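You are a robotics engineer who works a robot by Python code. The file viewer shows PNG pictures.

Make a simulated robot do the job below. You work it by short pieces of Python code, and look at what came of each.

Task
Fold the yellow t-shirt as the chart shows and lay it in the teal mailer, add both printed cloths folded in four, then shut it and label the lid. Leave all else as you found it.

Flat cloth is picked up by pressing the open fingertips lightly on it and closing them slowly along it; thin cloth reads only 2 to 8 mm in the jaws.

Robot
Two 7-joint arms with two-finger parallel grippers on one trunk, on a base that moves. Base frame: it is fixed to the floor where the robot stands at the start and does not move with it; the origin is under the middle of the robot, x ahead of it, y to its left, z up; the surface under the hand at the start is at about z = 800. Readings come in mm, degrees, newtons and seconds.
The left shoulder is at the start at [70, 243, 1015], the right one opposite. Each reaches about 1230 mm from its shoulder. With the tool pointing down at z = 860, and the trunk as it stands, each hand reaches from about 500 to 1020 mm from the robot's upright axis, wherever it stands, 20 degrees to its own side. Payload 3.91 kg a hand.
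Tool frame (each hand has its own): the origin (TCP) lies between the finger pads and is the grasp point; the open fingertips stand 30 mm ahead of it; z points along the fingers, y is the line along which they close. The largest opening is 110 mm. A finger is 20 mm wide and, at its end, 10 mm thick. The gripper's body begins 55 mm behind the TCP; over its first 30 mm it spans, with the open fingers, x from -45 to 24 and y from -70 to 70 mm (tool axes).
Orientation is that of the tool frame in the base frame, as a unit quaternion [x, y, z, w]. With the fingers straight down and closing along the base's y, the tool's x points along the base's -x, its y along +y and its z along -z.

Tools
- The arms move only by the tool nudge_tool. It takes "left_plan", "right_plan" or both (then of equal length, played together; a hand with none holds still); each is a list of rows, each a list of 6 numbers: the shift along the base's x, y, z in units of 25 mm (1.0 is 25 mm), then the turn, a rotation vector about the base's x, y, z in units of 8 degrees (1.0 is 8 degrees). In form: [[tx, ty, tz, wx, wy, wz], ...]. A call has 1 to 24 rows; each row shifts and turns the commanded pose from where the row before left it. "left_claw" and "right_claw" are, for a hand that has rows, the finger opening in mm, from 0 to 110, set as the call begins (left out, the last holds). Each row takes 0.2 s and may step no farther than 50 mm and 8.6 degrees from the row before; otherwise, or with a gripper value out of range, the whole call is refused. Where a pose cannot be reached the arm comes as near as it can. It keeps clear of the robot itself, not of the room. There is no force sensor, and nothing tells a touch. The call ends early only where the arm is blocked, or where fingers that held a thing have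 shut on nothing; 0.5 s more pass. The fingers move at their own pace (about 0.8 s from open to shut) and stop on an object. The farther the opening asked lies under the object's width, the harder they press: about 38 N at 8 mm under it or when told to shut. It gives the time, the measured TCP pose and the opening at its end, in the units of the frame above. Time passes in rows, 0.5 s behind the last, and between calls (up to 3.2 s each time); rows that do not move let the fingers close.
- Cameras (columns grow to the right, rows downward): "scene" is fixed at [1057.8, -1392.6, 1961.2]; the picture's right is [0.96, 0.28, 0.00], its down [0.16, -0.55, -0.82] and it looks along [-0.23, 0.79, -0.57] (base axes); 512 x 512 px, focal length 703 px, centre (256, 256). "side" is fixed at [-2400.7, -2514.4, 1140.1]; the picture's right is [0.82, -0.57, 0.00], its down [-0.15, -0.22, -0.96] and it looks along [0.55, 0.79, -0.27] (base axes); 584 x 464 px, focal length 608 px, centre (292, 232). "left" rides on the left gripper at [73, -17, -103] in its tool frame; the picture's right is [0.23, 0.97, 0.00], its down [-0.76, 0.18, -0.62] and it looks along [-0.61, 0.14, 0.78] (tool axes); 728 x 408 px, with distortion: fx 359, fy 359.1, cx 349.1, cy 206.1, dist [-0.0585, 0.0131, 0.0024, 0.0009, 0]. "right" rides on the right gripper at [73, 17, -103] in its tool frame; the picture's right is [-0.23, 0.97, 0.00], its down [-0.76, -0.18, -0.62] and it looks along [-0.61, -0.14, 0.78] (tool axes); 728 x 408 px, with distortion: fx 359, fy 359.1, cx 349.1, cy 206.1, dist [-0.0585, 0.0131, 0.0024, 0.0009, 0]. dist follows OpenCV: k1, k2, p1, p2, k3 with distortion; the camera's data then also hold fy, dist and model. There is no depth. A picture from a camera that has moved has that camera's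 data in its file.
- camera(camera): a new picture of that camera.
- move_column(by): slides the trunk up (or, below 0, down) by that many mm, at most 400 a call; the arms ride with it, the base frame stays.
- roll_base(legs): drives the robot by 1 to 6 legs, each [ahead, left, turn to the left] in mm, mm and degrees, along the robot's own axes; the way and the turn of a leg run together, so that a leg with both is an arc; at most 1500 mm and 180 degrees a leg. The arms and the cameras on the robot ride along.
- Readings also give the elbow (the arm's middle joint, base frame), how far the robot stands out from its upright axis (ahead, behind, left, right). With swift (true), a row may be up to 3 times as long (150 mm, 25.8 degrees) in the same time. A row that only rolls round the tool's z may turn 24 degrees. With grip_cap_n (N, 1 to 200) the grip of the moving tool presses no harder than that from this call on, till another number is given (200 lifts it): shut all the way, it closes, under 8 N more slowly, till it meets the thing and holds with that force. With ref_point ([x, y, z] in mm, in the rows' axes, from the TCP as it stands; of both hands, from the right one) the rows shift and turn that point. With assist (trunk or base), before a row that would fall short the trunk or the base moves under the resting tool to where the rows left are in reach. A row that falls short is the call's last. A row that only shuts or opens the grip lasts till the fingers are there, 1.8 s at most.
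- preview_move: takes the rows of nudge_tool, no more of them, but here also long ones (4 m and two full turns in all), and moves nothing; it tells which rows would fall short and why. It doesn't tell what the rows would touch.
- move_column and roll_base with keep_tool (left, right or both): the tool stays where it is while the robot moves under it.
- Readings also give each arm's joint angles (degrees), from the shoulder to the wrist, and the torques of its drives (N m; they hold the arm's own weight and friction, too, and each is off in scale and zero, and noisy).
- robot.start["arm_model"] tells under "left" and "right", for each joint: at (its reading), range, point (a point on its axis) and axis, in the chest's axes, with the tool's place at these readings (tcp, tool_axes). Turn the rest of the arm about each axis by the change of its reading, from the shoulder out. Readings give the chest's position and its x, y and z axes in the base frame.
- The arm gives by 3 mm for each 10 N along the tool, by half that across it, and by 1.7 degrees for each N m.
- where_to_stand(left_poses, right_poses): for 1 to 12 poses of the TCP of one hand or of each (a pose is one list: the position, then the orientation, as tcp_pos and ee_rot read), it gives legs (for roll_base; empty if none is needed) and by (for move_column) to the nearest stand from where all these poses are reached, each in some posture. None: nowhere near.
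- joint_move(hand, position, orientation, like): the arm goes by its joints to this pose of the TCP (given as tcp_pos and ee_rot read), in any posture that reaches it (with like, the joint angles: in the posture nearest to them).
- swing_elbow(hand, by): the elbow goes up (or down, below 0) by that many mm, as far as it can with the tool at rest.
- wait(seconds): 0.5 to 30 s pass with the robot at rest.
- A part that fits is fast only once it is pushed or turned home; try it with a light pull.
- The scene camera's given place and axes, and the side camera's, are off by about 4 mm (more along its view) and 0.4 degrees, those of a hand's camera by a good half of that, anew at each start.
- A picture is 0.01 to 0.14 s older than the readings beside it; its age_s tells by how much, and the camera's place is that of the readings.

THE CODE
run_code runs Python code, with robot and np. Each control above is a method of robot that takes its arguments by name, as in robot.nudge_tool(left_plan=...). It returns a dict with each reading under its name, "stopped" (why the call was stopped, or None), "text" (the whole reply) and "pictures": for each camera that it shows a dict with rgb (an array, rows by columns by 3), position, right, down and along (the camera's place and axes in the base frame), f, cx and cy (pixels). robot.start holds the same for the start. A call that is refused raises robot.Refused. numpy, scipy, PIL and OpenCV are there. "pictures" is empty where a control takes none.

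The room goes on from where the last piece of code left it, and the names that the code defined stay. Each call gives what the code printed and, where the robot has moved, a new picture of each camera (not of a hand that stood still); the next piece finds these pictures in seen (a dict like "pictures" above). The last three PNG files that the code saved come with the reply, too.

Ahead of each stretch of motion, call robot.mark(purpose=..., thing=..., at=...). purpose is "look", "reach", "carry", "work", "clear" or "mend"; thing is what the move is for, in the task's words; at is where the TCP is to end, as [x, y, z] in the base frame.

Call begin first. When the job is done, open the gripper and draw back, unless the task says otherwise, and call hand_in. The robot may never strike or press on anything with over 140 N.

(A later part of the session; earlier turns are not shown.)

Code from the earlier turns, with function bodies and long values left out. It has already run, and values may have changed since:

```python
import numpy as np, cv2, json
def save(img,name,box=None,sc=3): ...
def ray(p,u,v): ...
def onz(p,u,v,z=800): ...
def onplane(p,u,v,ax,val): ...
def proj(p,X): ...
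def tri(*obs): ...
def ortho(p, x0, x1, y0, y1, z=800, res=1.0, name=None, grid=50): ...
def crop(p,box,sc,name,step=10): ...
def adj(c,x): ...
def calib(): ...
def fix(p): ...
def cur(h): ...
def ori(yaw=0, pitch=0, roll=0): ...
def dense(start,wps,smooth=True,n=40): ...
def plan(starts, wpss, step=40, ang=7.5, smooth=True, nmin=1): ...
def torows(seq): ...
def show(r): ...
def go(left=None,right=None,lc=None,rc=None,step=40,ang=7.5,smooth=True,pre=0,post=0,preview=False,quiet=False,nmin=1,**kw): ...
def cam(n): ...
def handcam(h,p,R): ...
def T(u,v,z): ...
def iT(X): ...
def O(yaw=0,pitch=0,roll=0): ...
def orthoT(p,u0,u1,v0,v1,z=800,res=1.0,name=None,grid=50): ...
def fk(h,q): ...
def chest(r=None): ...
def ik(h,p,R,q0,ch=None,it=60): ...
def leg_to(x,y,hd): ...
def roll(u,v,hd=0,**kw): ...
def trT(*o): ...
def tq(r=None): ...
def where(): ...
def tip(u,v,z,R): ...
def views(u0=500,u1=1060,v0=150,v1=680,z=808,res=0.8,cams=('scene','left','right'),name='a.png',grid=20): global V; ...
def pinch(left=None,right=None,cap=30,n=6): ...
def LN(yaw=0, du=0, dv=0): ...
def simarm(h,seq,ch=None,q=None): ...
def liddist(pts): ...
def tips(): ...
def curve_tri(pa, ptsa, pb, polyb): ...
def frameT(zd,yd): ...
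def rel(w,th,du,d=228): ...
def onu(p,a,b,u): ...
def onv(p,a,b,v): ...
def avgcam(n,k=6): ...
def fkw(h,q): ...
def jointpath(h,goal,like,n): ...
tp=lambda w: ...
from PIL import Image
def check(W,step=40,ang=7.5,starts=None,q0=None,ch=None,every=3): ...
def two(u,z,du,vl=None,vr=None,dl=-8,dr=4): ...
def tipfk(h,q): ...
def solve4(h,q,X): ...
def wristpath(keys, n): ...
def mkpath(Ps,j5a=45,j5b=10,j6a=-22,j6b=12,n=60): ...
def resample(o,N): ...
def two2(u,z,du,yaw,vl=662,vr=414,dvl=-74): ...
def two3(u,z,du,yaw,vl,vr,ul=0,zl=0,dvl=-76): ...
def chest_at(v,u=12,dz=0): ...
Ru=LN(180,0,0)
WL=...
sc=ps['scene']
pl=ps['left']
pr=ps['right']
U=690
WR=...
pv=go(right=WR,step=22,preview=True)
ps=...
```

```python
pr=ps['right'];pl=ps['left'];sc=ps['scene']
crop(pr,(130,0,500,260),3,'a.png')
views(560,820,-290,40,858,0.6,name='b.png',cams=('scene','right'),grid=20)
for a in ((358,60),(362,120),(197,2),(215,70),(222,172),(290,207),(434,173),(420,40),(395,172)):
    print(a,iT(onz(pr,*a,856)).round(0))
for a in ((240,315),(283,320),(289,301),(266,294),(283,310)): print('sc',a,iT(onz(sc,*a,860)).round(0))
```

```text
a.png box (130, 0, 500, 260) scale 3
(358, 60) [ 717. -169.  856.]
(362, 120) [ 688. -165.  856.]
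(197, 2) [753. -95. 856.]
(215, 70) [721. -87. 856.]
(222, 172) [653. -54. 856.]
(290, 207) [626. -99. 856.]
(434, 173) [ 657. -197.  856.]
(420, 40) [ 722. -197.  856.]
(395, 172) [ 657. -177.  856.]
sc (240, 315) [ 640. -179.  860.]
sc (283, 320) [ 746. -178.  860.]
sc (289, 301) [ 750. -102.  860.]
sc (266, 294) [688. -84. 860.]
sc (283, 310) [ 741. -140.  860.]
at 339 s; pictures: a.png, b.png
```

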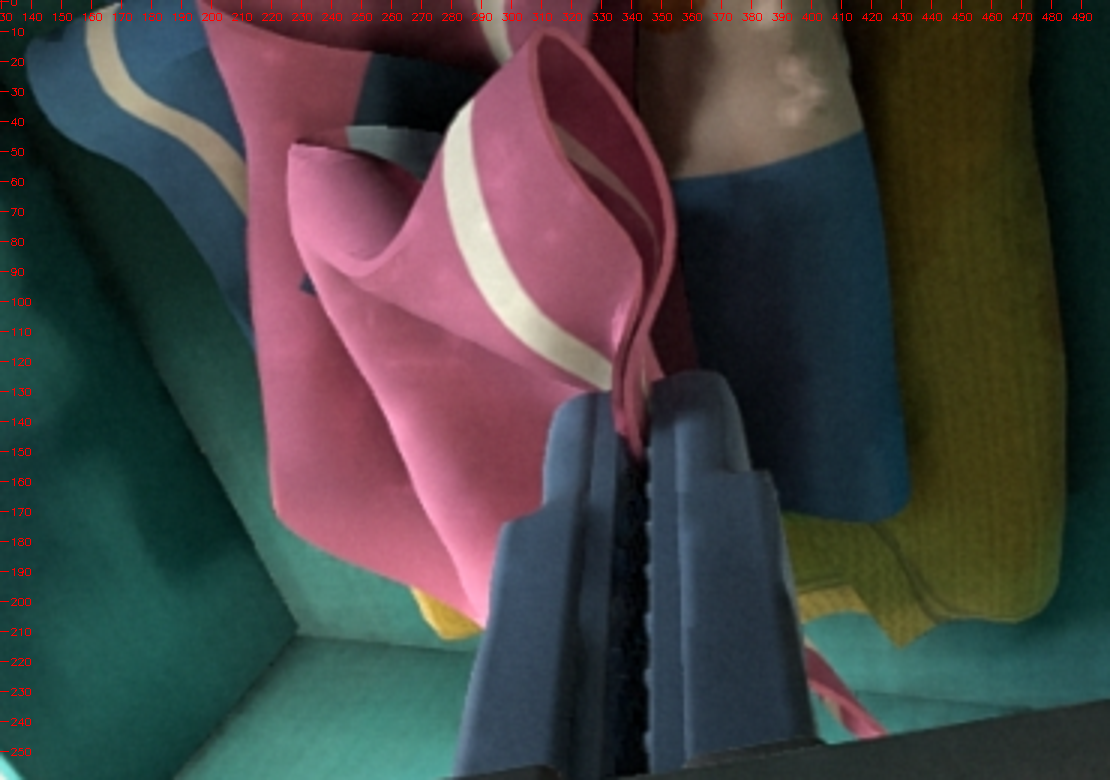

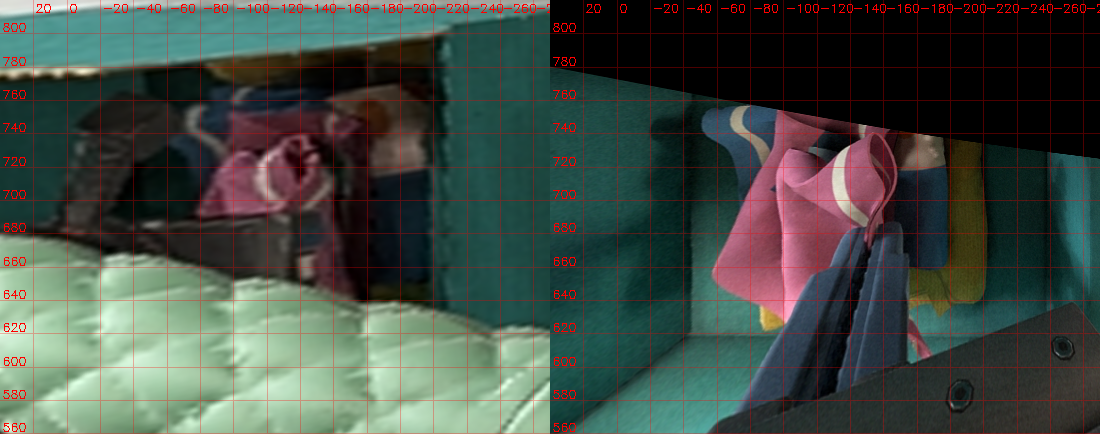

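```python
WR=[tip(U,-150,950,LN(180,0,14)),tip(U,-160,1070,LN(180,0,4)),tip(U,-205,1180,Ru),tip(U,-265,1205,Ru),tip(U,-302,1185,Ru),tip(U,-300,1135,Ru)]
seq,res=check({'right':WR},step=30,every=30)
robot.mark(purpose='mend',thing='pink cloth',at=list(map(float,WR[-1][0])))
go(right=WR,step=np.array([32,36,34,26,20,20])); tips()
for _ in range(8): cam('side')
ps={n:avgcam(n,3) for n in ('left','right','scene')}
crop(ps['scene'],(180,200,320,400),5,'a.png')
```

```text
right 17 maxerr 0.1 min lid 113
   0 [ 81.  29. -91. 109. -95.  65.  78.] elb [ 564. -736. 1124.] wr [ 689. -253. 1091.]
   16 [102.  34. -87. 110. -77.  96.  77.] elb [ 539. -774. 1296.] wr [ 690. -300. 1355.]
17 rows
left [592.9, 306.4, 1105.5] [0.975, 0.049, 0.015, 0.216] w 22.0 J [93.3, 86.6, -83.6, 113.8, -64.5, 86.0, 28.6] elb [102.0, 532.0, 1207.0]
right [717.4, -227.1, 1164.7] [0.999, 0.048, 0.0, 0.0] w 2.6 J [102.3, 34.2, -86.6, 111.0, -77.1, 95.7, 77.8] elb [614.0, -720.0, 1301.0]
t 343.4 stopped None base [37.6, -261.0, 5.5] chest [48.9, -253.6, 1197.7]
left tip [ 621.5  231.1 1078.3] w 22.0 tq [24.58, -2.15, 25.87, -1.92, 0.34, -0.2, -0.34]
right tip [ 690.3 -299.6 1134.7] w 2.6 tq [46.69, -0.32, 18.83, -1.7, -0.15, -0.03, 0.01]
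a.png box (180, 200, 320, 400) scale 5
at 344 s; pictures: scene, right, side, a.png
```

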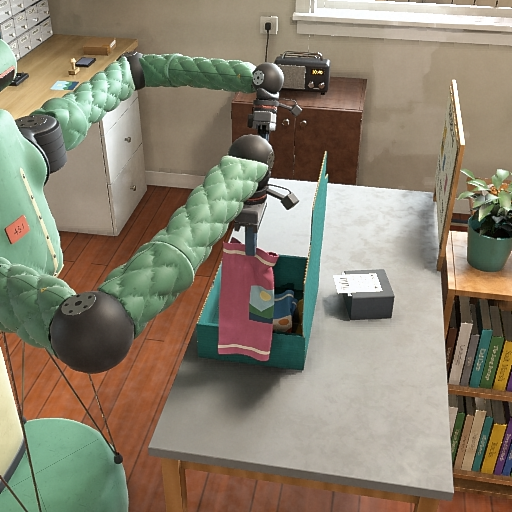

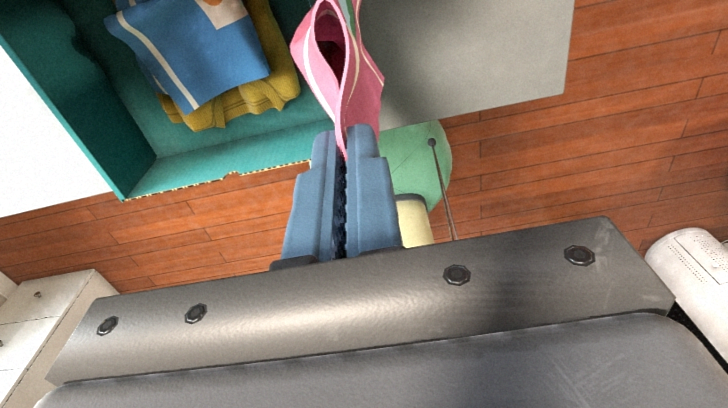

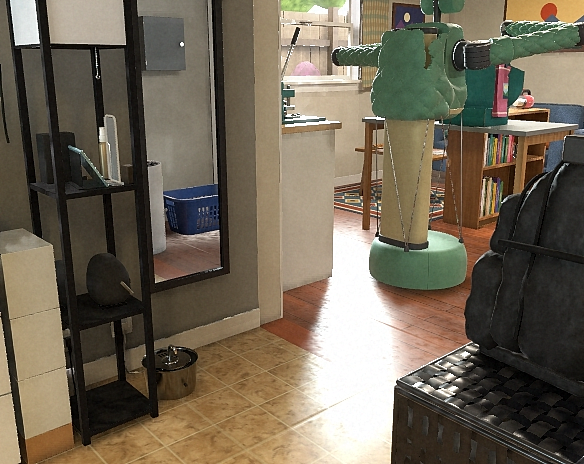

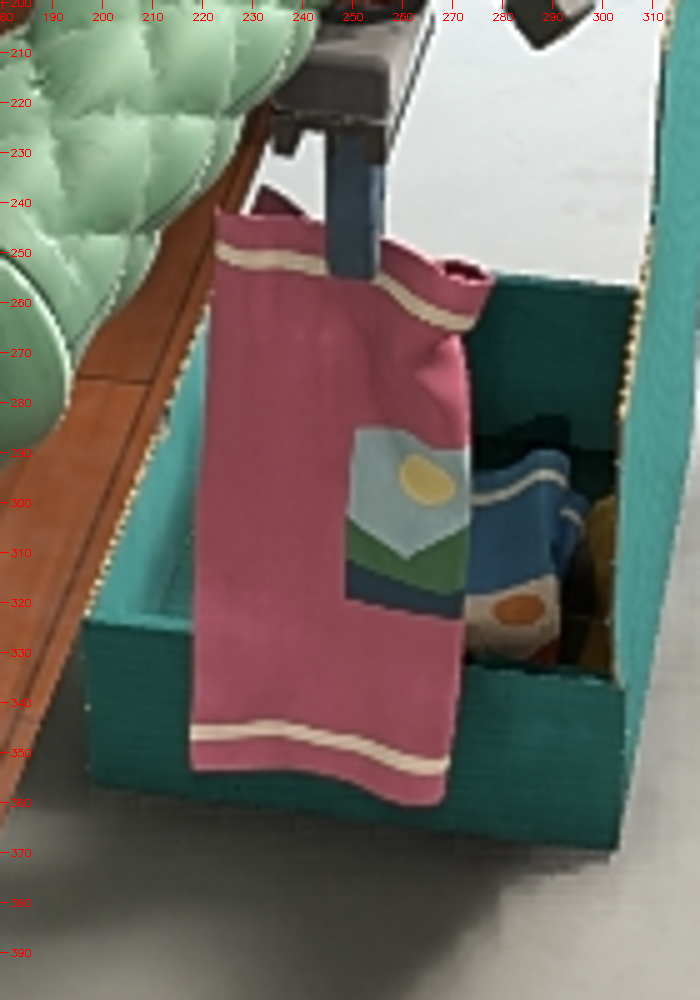

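```python
U=692
WR=[tip(U,-272,1118,Ru),tip(U,-183,1072,LN(180,0,-3)),tip(U,-73,1012,LN(180,0,-7)),tip(U,0,975,LN(180,0,-10)),tip(U,32,960,LN(180,0,-10))]
seq,res=check({'right':WR},step=24,every=30)
robot.mark(purpose='carry',thing='pink cloth',at=list(map(float,WR[-1][0])))
go(right=WR,step=24); tips()
ps={n:avgcam(n,3) for n in ('left','right','scene')}
crop(ps['scene'],(190,220,320,380),6,'a.png');crop(ps['right'],(280,0,640,240),3,'c.png')
views(560,820,-290,40,858,0.6,name='b.png',cams=('scene','right'),grid=20)
```

```text
right 17 maxerr 0.14 min lid 111
   0 [102.  34. -87. 110. -77.  96.  77.] elb [ 539. -773. 1299.] wr [ 690. -300. 1355.]
   16 [ 94.  -5. -97.  82. -86.  93.  86.] elb [ 617. -421. 1233.] wr [ 692.   70. 1177.]
16 rows
left [592.8, 306.0, 1105.8] [0.975, 0.049, 0.015, 0.216] w 22.0 J [93.4, 86.4, -83.5, 114.2, -64.6, 86.1, 29.2] elb [104.0, 532.0, 1207.0]
right [684.7, 107.2, 990.0] [0.995, 0.052, 0.004, 0.083] w 2.6 J [94.5, -3.9, -96.4, 83.8, -85.8, 93.0, 86.8] elb [659.0, -367.0, 1236.0]
t 347.4 stopped None base [37.6, -260.9, 5.5] chest [49.0, -250.0, 1197.6]
left tip [ 621.3  230.8 1078.6] w 22.0 tq [25.78, -2.12, 26.14, -1.95, 0.38, -0.07, -0.26]
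right tip [692.1  31.3 960.4] w 2.6 tq [50.66, 3.58, 18.71, 0.08, -0.21, -0.01, -0.03]
a.png box (190, 220, 320, 380) scale 6
c.png box (280, 0, 640, 240) scale 3
at 348 s; pictures: scene, right, side, a.png, c.png, b.png
```

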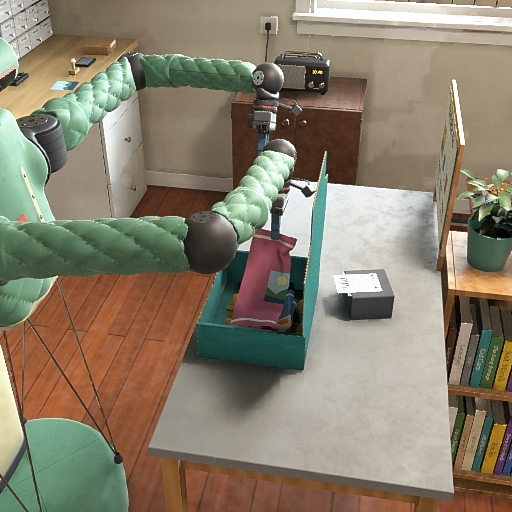

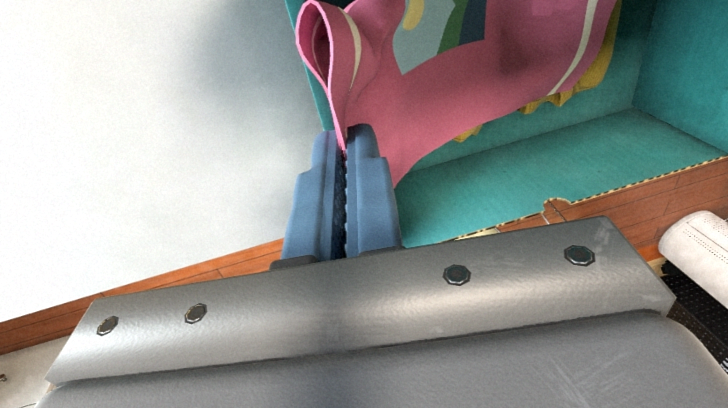

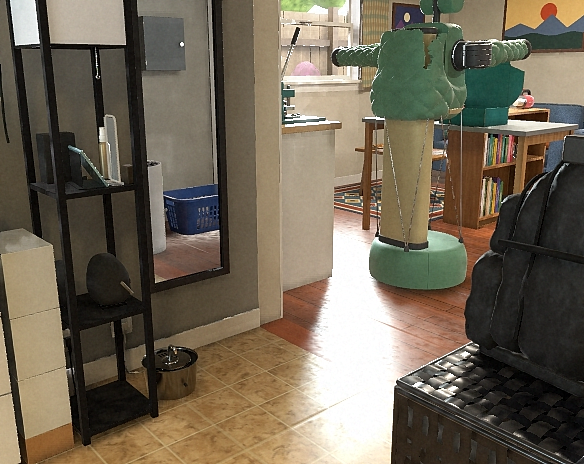

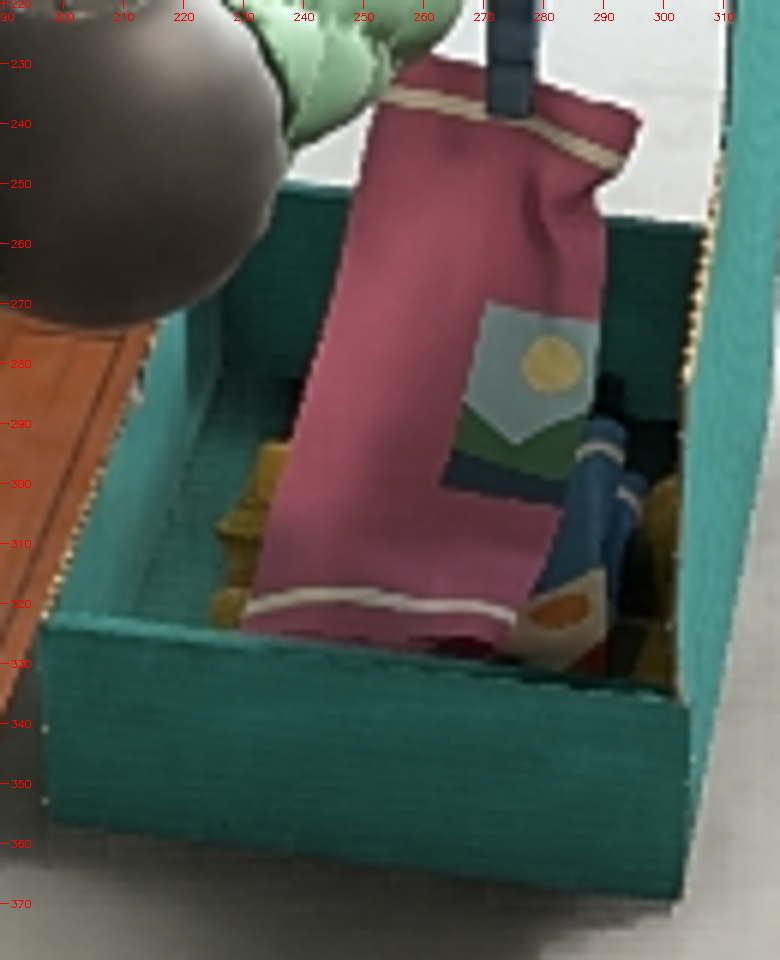

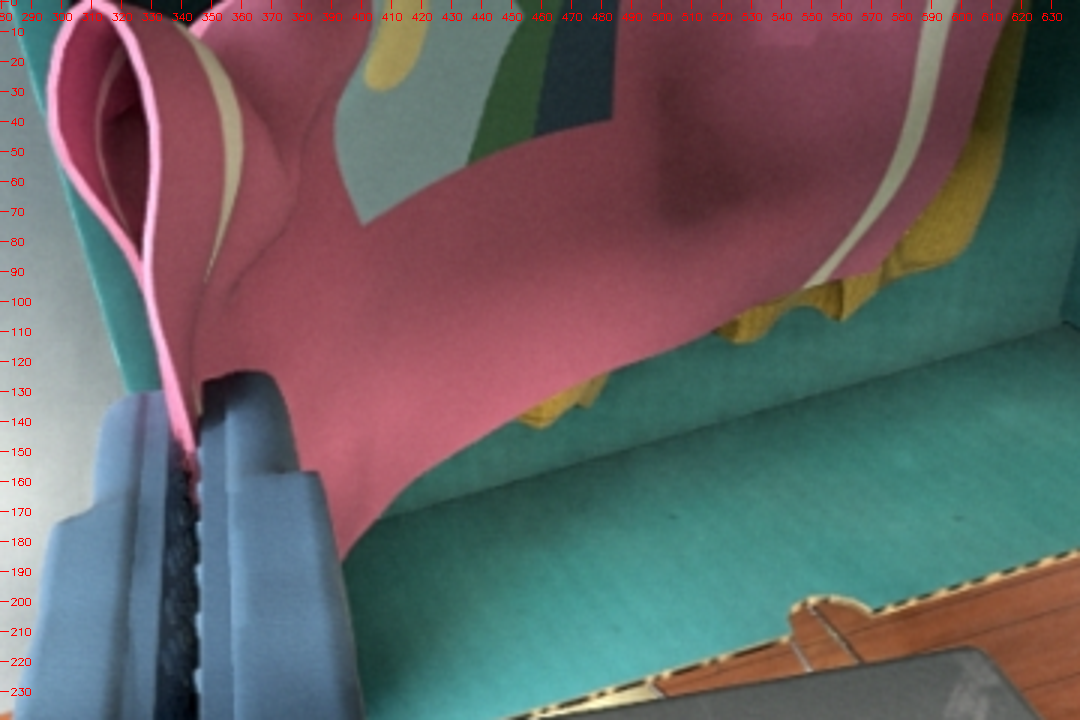

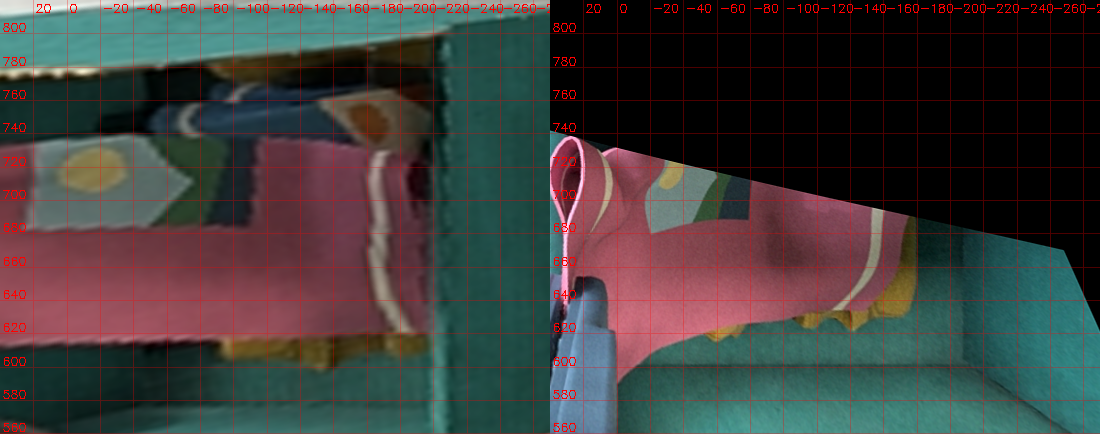

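```python
WR=[tip(U,-48,972,LN(180,0,2)),tip(U-1,-117,948,LN(180,0,13)),tip(U-2,-157,912,LN(180,0,21)),tip(U-2,-177,888,LN(180,0,25))]
seq,res=check({'right':WR},step=22,every=30)
robot.mark(purpose='work',thing='pink cloth',at=list(map(float,WR[-1][0])))
go(right=WR,step=22); tips()
ps={n:avgcam(n,3) for n in ('left','right','scene')}
crop(ps['scene'],(190,220,320,380),6,'a.png');crop(ps['right'],(130,0,500,260),3,'c.png')
views(560,820,-290,40,860,0.6,name='b.png',cams=('scene','right'),grid=20)
```

```text
right 13 maxerr 0.12 min lid 111
   0 [ 94.  -4. -97.  83. -86.  93.  86.] elb [ 618. -424. 1232.] wr [ 692.   68. 1177.]
   12 [ 80.  32. -90. 110. -94.  63.  77.] elb [ 553. -751. 1117.] wr [ 690. -270. 1087.]
12 rows
left [592.8, 305.9, 1106.0] [0.975, 0.049, 0.015, 0.216] w 22.0 J [93.4, 86.5, -83.5, 113.8, -64.4, 86.3, 28.7] elb [103.0, 532.0, 1205.0]
right [705.6, -117.2, 915.0] [0.976, 0.053, -0.012, -0.212] w 2.6 J [80.6, 31.1, -90.4, 110.9, -94.7, 63.8, 78.1] elb [630.0, -693.0, 1117.0]
t 350.5 stopped None base [37.6, -260.9, 5.6] chest [49.1, -254.1, 1195.5]
left tip [ 621.3  230.7 1078.8] w 22.0 tq [25.09, -2.14, 25.11, -1.85, 0.32, -0.2, -0.27]
right tip [ 689.7 -176.7  887.7] w 2.6 tq [47.88, 1.66, 18.69, 4.06, -0.23, -0.55, 0.07]
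a.png box (190, 220, 320, 380) scale 6
c.png box (130, 0, 500, 260) scale 3
at 351 s; pictures: scene, right, side, a.png, c.png, b.png
```

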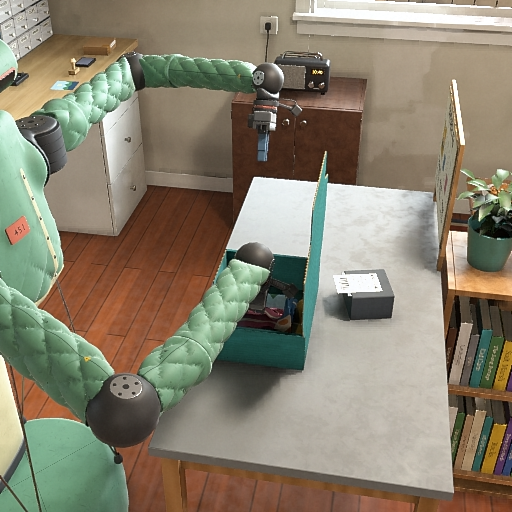

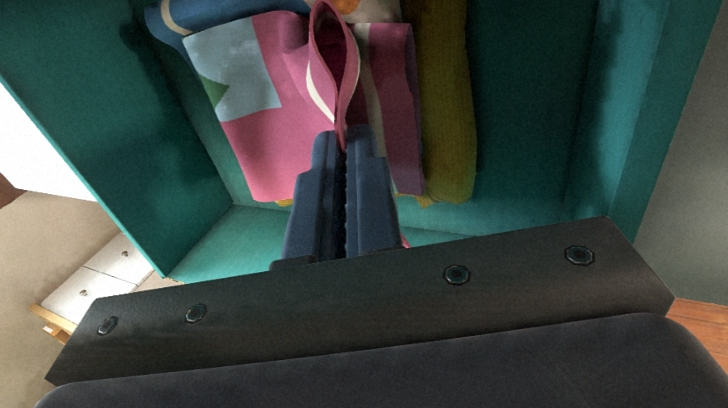

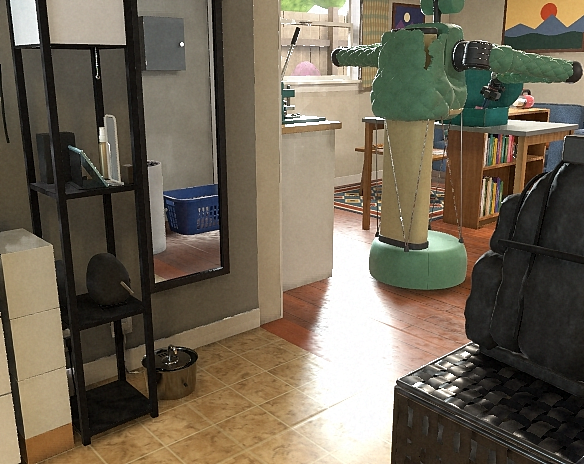

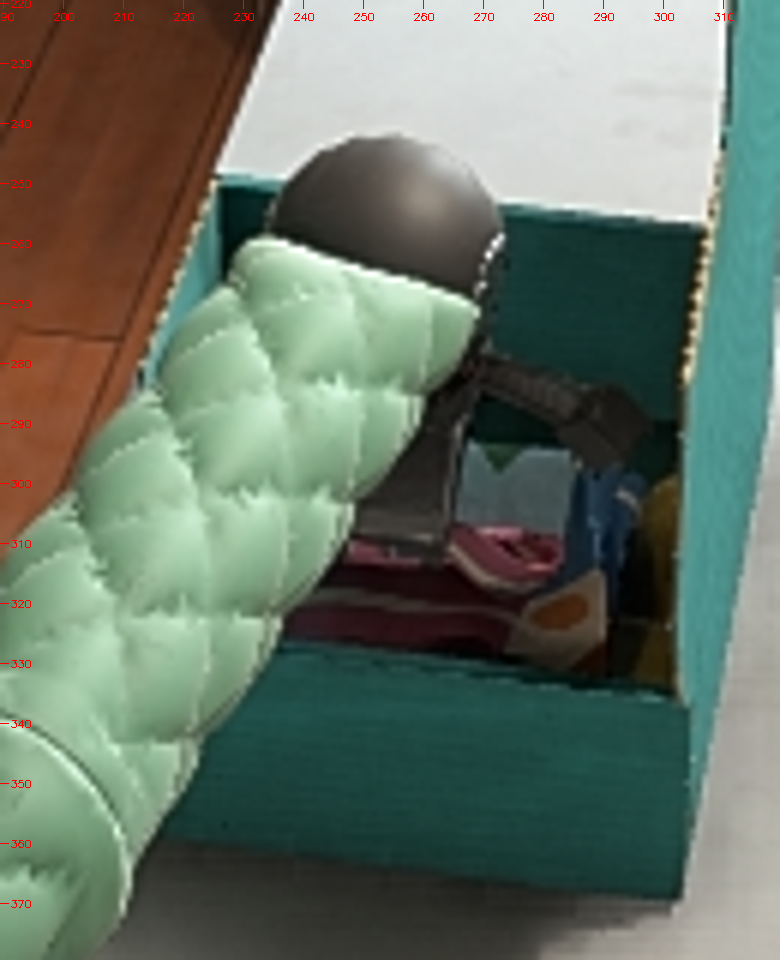

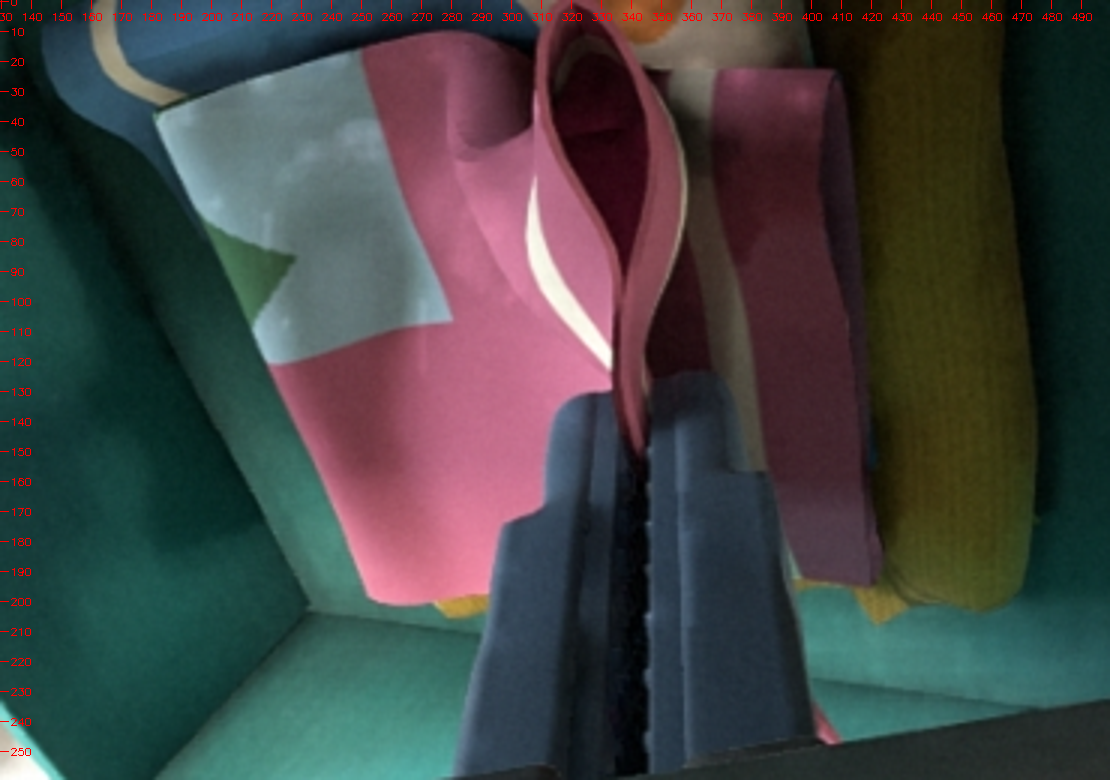

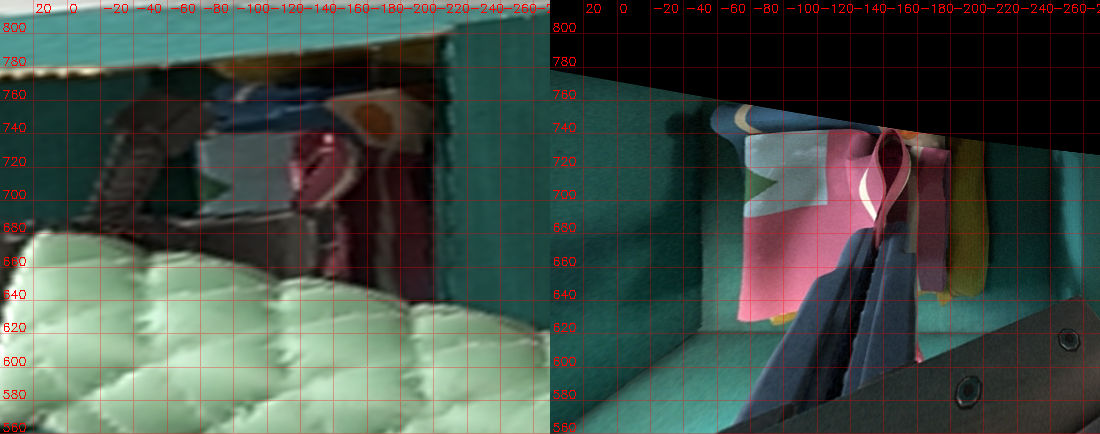

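```python
R30=LN(180,0,30)
robot.mark(purpose='clear',thing='pink cloth',at=list(map(float,tip(680,-290,1030,LN(180,0,24))[0])))
go(right=[tip(690,-181,881,R30)],quiet=True)
go(right=[tip(690,-203,889,R30),tip(690,-232,925,R30),tip(684,-290,1030,LN(180,0,24))],rc=24,pre=2,step=np.array([12,22,34]),grip_cap_n=200); tips()
ps={n:avgcam(n,3) for n in ('left','right','scene')}
crop(ps['right'],(100,0,520,240),3,'c.png');crop(ps['left'],(380,0,640,130),4,'a.png')
views(560,820,-290,40,862,0.6,name='b.png',cams=('scene','right'),grid=20)
```

```text
10 rows
left [592.7, 306.6, 1105.9] [0.975, 0.049, 0.015, 0.216] w 22.0 J [93.4, 86.5, -83.5, 113.6, -64.3, 86.3, 28.6] elb [103.0, 532.0, 1204.0]
right [711.2, -229.9, 1057.4] [0.977, 0.05, -0.01, -0.209] w 23.6 J [89.1, 43.2, -84.2, 117.2, -81.8, 71.5, 73.0] elb [584.0, -793.0, 1192.0]
t 354.1 stopped None base [37.6, -260.9, 5.6] chest [48.1, -254.3, 1194.8]
left tip [ 621.3  231.4 1078.7] w 22.0 tq [25.95, -2.67, 24.72, -2.25, 0.14, -0.16, -0.29]
right tip [ 683.9 -289.5 1030. ] w 23.6 tq [43.21, 1.72, 18.8, 1.17, -0.07, -0.48, 0.04]
c.png box (100, 0, 520, 240) scale 3
a.png box (380, 0, 640, 130) scale 4
at 354 s; pictures: scene, right, side, c.png, a.png, b.png
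```

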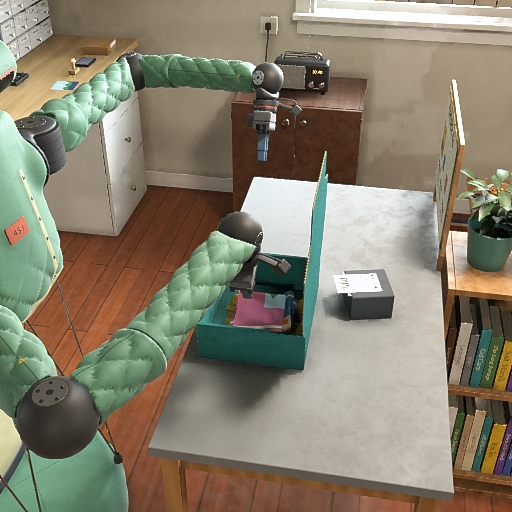

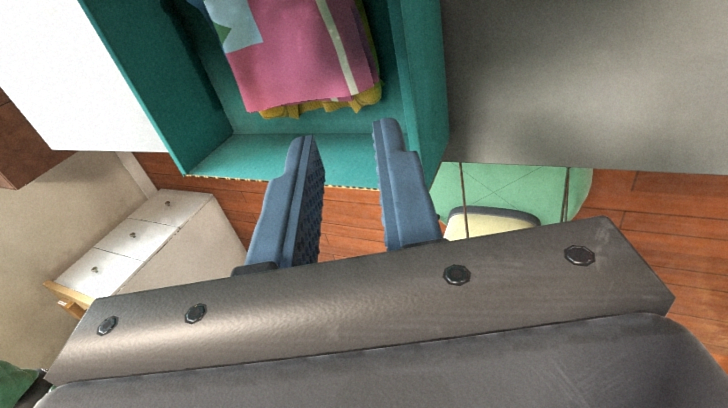

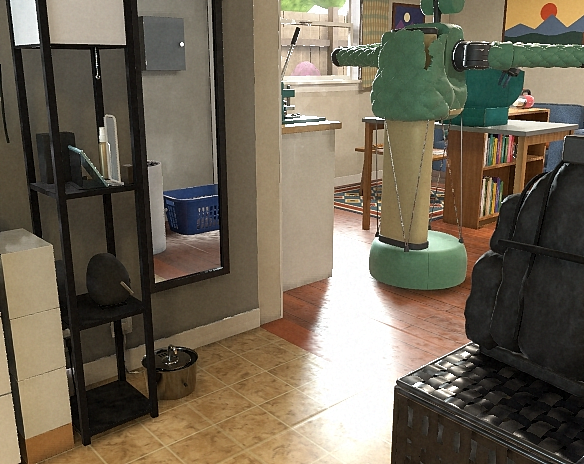

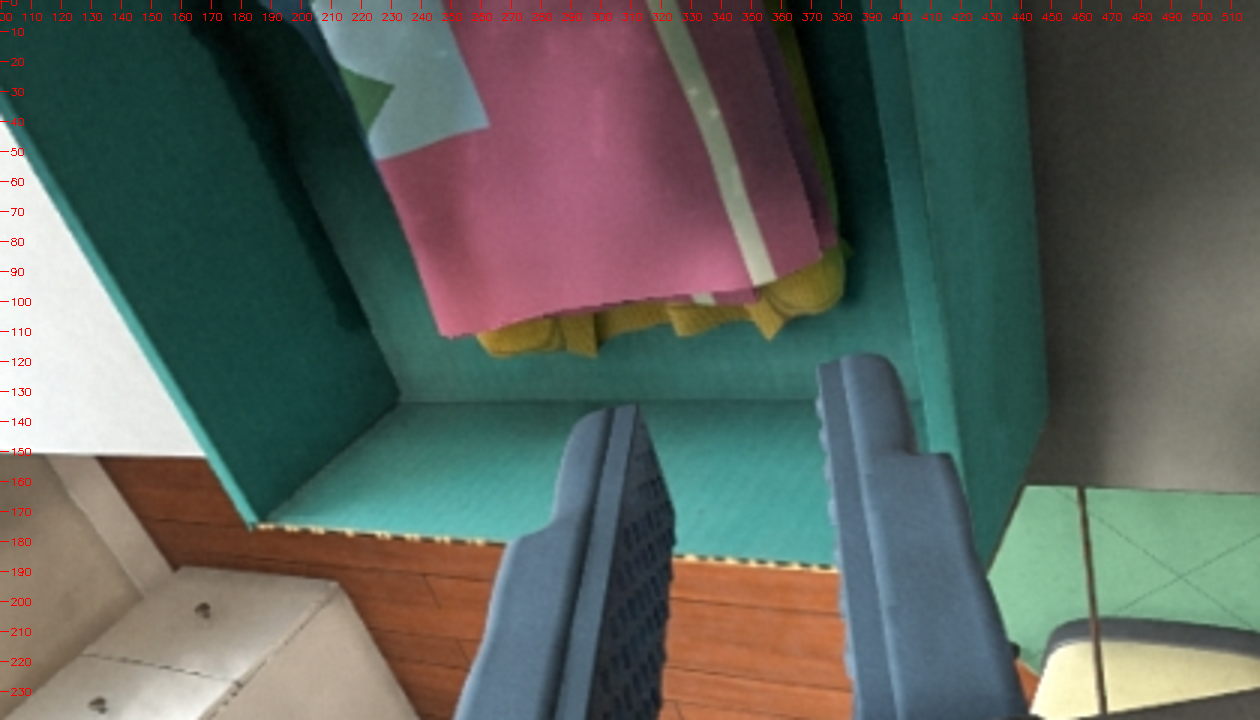

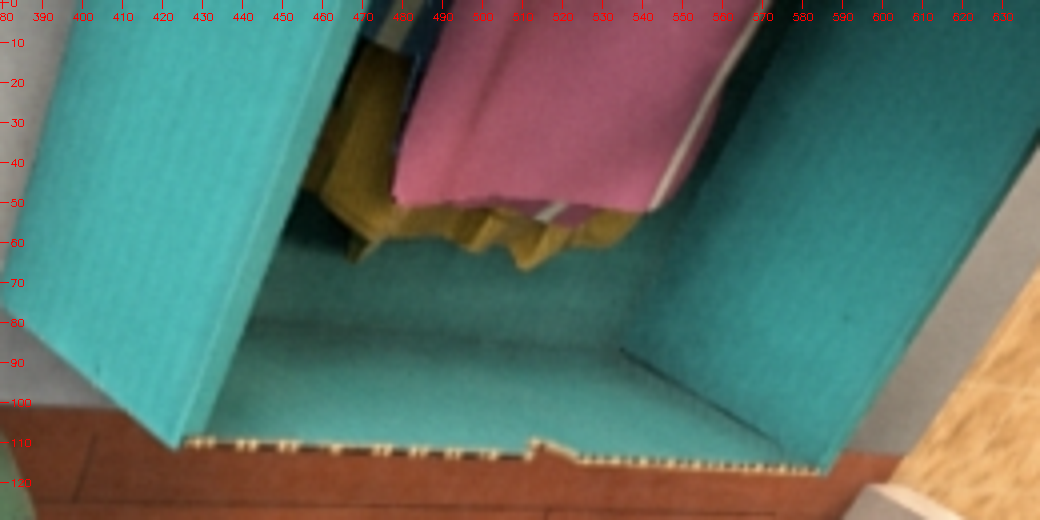

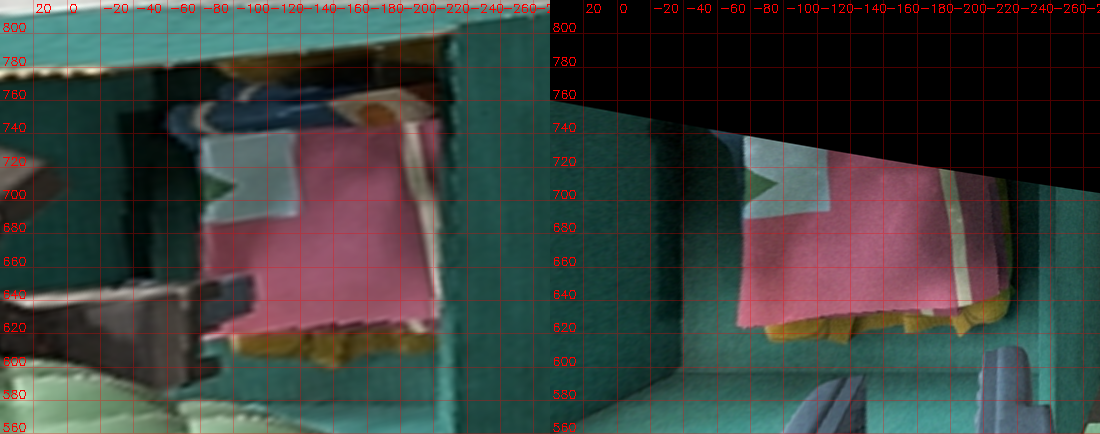

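```python
def orthoU(p,u,v0,v1,z0,z1,res,grid=50):
    vs=np.arange(v1,v0,-res);zs=np.arange(z1,z0,-res);VV,ZZ=np.meshgrid(vs,zs)
    X=np.stack([T(u,0,0)+np.outer(VV.ravel(),T(0,1,0))+np.outer(ZZ.ravel(),[0,0,1])])[0]
    px=proj(p,X).astype(np.float32)
    d=(X-np.array(p['position']))@np.array(p['along']);px[d<=0]=-10
    im=cv2.remap(p['rgb'],px[:,0].reshape(VV.shape),px[:,1].reshape(VV.shape),cv2.INTER_CUBIC)
    for v in np.arange(np.ceil(v0/grid)*grid,v1,grid):
        c=int((v1-v)/res);im[:,c]=(im[:,c]*0.6+np.array([255,0,0])*0.4);cv2.putText(im,str(int(v)),(c+2,12),0,0.4,(255,0,0),1)
    for z in np.arange(np.ceil(z0/grid)*grid,z1,grid):
        c=min(im.shape[0]-1,int((z1-z)/res));im[c]=(im[c]*0.6+np.array([255,0,0])*0.4);cv2.putText(im,str(int(z)),(2,c-2),0,0.4,(255,0,0),1)
    return im
S0=robot.start['pictures']
print(S0.keys())
Image.fromarray(orthoU(S0['side'],808,-450,200,780,1280,0.7)).save('a.png')
Image.fromarray(np.vstack([S0['left']['rgb'],S0['right']['rgb']])).save('b.png')
crop(avgcam('scene',8),(285,135,345,385),5,'c.png')
```

```text
dict_keys(['scene', 'right', 'left', 'side'])
c.png box (285, 135, 345, 385) scale 5
at 354 s; pictures: a.png, b.png, c.png
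```

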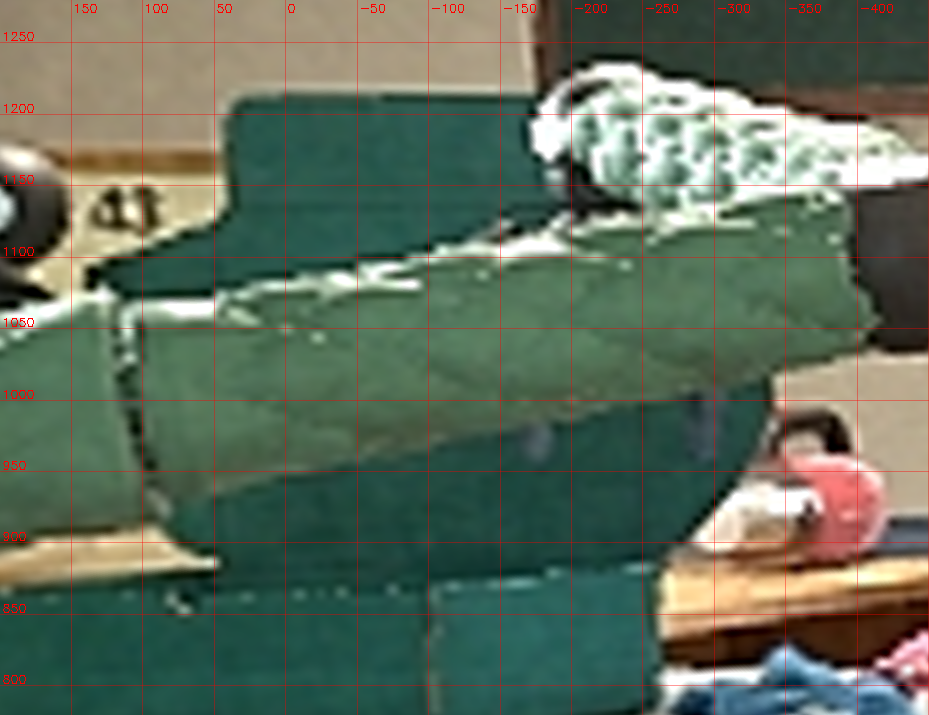

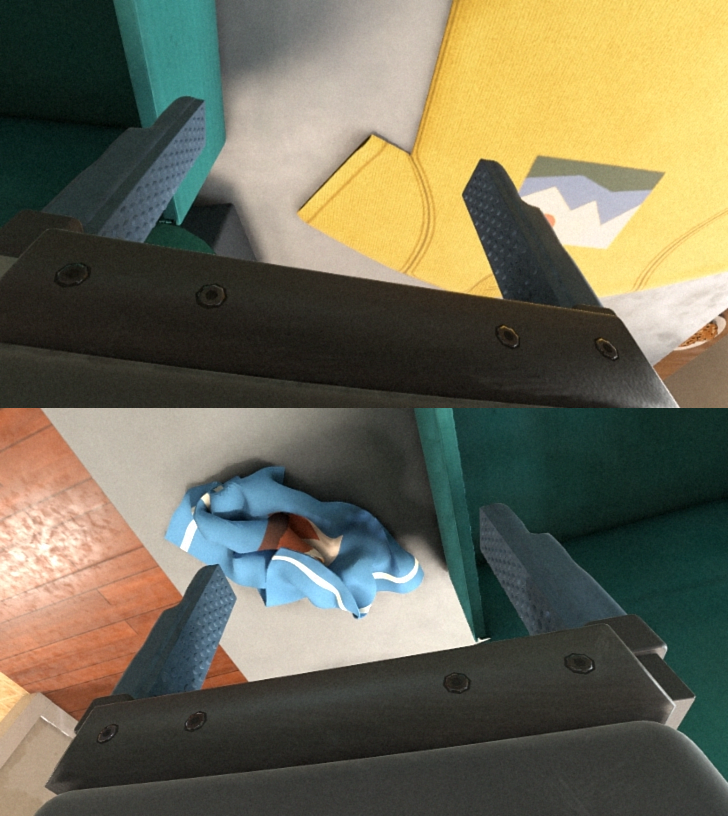

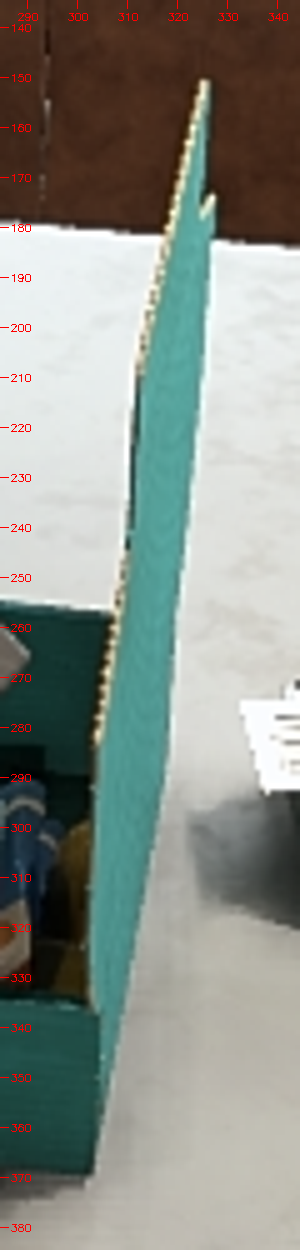

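```python
pics=[]
def scan(n,o,d=0):
    if isinstance(o,dict):
        if 'rgb' in o and 'position' in o: pics.append((n,o))
        elif d<2:
            for k,v in list(o.items()): scan(f'{n}[{k}]',v,d+1)
for n,o in list(globals().items()):
    if n not in('pics','o') and not n.startswith('_'): scan(n,o)
good=[]
for n,p in pics:
    rgb=p['rgb'].astype(int);teal=((rgb[...,1]>rgb[...,0]+25)&(abs(rgb[...,1]-rgb[...,2])<22))
    X=np.array([T(808,v,z) for v in range(-370,131,50) for z in range(920,1211,40)])
    d=(X-np.array(p['position']))@np.array(p['along']);px=proj(p,X);h,w=teal.shape
    ok=(d>0)&(px[:,0]>0)&(px[:,0]<w-1)&(px[:,1]>0)&(px[:,1]<h-1)
    sc_=sum(teal[int(b),int(a)] for a,b in px[ok])
    if sc_>8 and w!=512: good.append((sc_,n,p))
good.sort(key=lambda t:-t[0]);print([(g[0],g[1],iT(g[2]['position']).round(0)) for g in good[:14]])
ims=[orthoU(g[2],808,-450,200,780,1280,1.0) for g in good[:6]]
while len(ims)<6: ims.append(ims[0]*0)
Image.fromarray(np.vstack([np.hstack(ims[:2]),np.hstack(ims[2:4])])).save('a.png');Image.fromarray(np.hstack(ims[4:6])).save('b.png')
```

```text
[(np.int64(51), 'sd', array([-2646., -2254.,  1140.])), (np.int64(49), 'V0[side]', array([-2646., -2254.,  1140.])), (np.int64(38), 'V0[right]', array([ 535., -165., 1423.])), (np.int64(36), 'seen[side]', array([-2646., -2254.,  1140.])), (np.int64(32), 'S[pictures][side]', array([-2646., -2254.,  1140.])), (np.int64(32), 'S0[side]', array([-2646., -2254.,  1140.])), (np.int64(31), 'p2', array([ 532.,  287., 1383.])), (np.int64(30), 'V0[left]', array([ 603.,  349., 1088.])), (np.int64(25), 'SH0', array([ 636.,  305., 1296.])), (np.int64(11), 'SHIRT_V[left]', array([ 627.,   27., 1086.])), (np.int64(11), 'SHIRT_V[right]', array([ 627., -289., 1088.]))]
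Traceback (most recent call last):
  File "code145", line 18, in <module>
    ims=[orthoU(g[2],808,-450,200,780,1280,1.0) for g in good[:6]]
         ~~~~~~^^^^^^^^^^^^^^^^^^^^^^^^^^^^^^^^
  File "code144", line 8, in orthoU
    c=int((v1-v)/res);im[:,c]=(im[:,c]*0.6+np.array([255,0,0])*0.4);cv2.putText(im,str(int(v)),(c+2,12),0,0.4,(255,0,0),1)
                               ~~^^^^^
IndexError: index 650 is out of bounds for axis 1 with size 650
at 354 s; pictures: none, as the robot has not moved
```

```python
G={g[1]:g[2] for g in good}
f=lambda n:orthoU(G[n],807,-449,200,781,1280,1.0)
Image.fromarray(np.vstack([np.hstack([f('sd'),f('V0[side]')]),np.hstack([f('V0[right]'),f('p2')])])).save('a.png');Image.fromarray(np.vstack([np.hstack([f('V0[left]'),f('SH0')]),np.hstack([f('SHIRT_V[left]'),f('SHIRT_V[right]')])])).save('b.png')
```

```text
at 354 s; pictures: a.png, b.png
```

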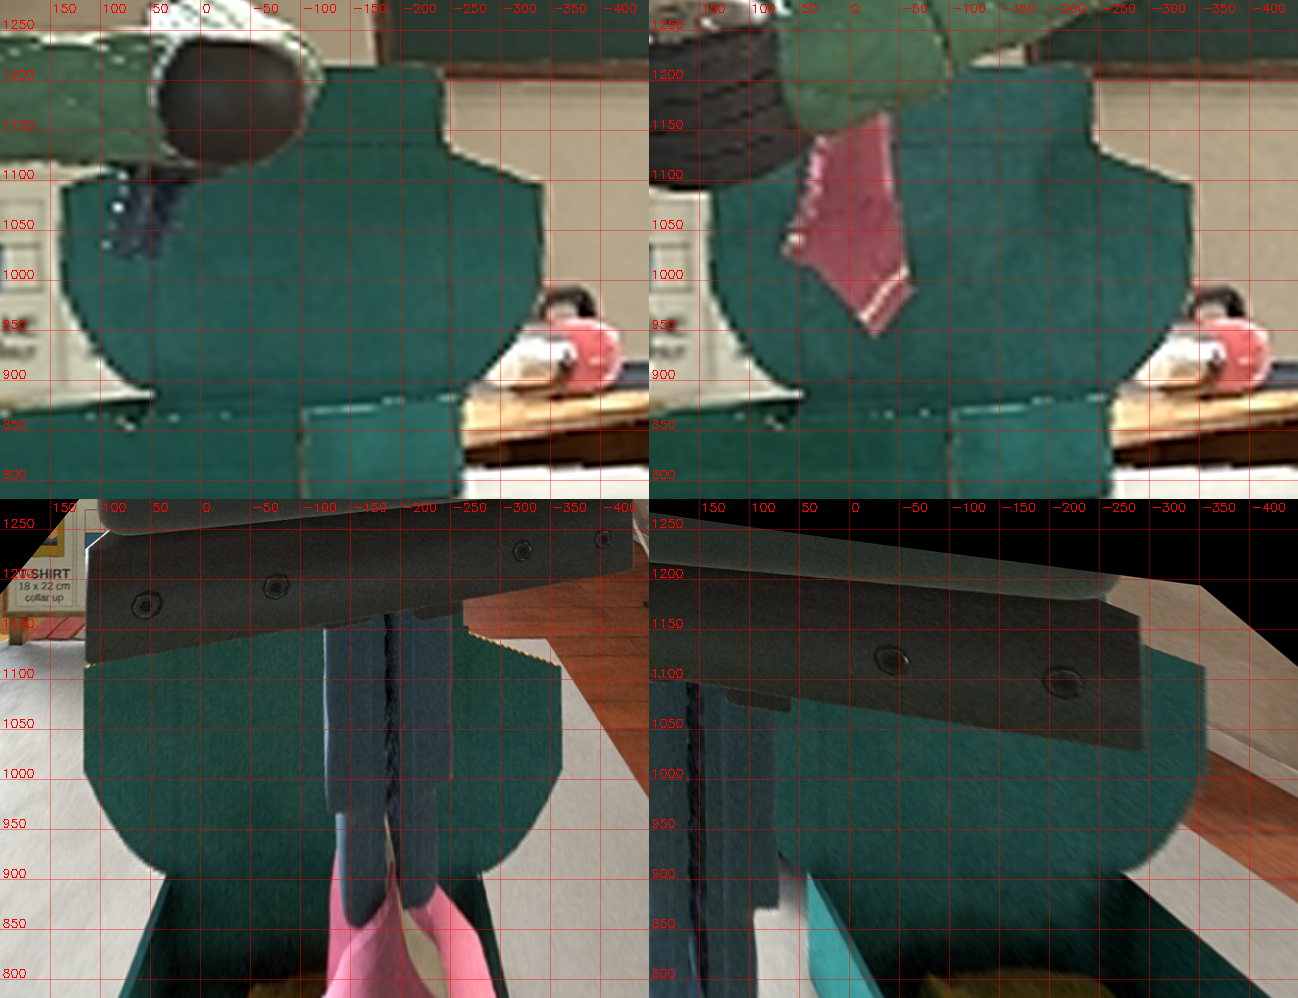

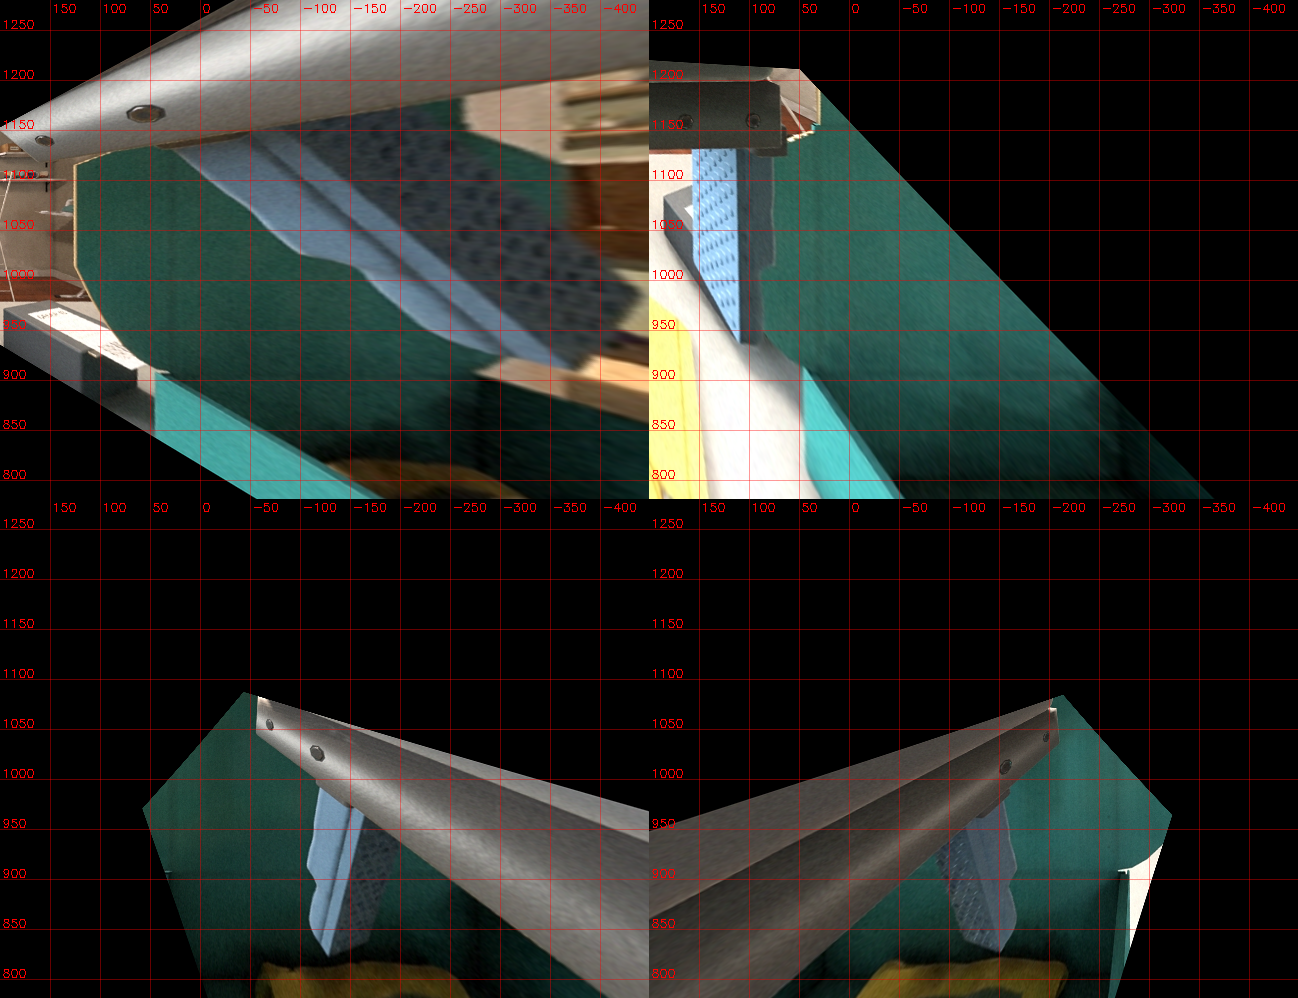

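```python
from scipy.spatial import cKDTree
from matplotlib.path import Path as _P
```

```text
Traceback (most recent call last):
  File "code147", line 2, in <module>
    from matplotlib.path import Path as _P
ModuleNotFoundError: No module named 'matplotlib'
at 354 s; pictures: none, as the robot has not moved
```

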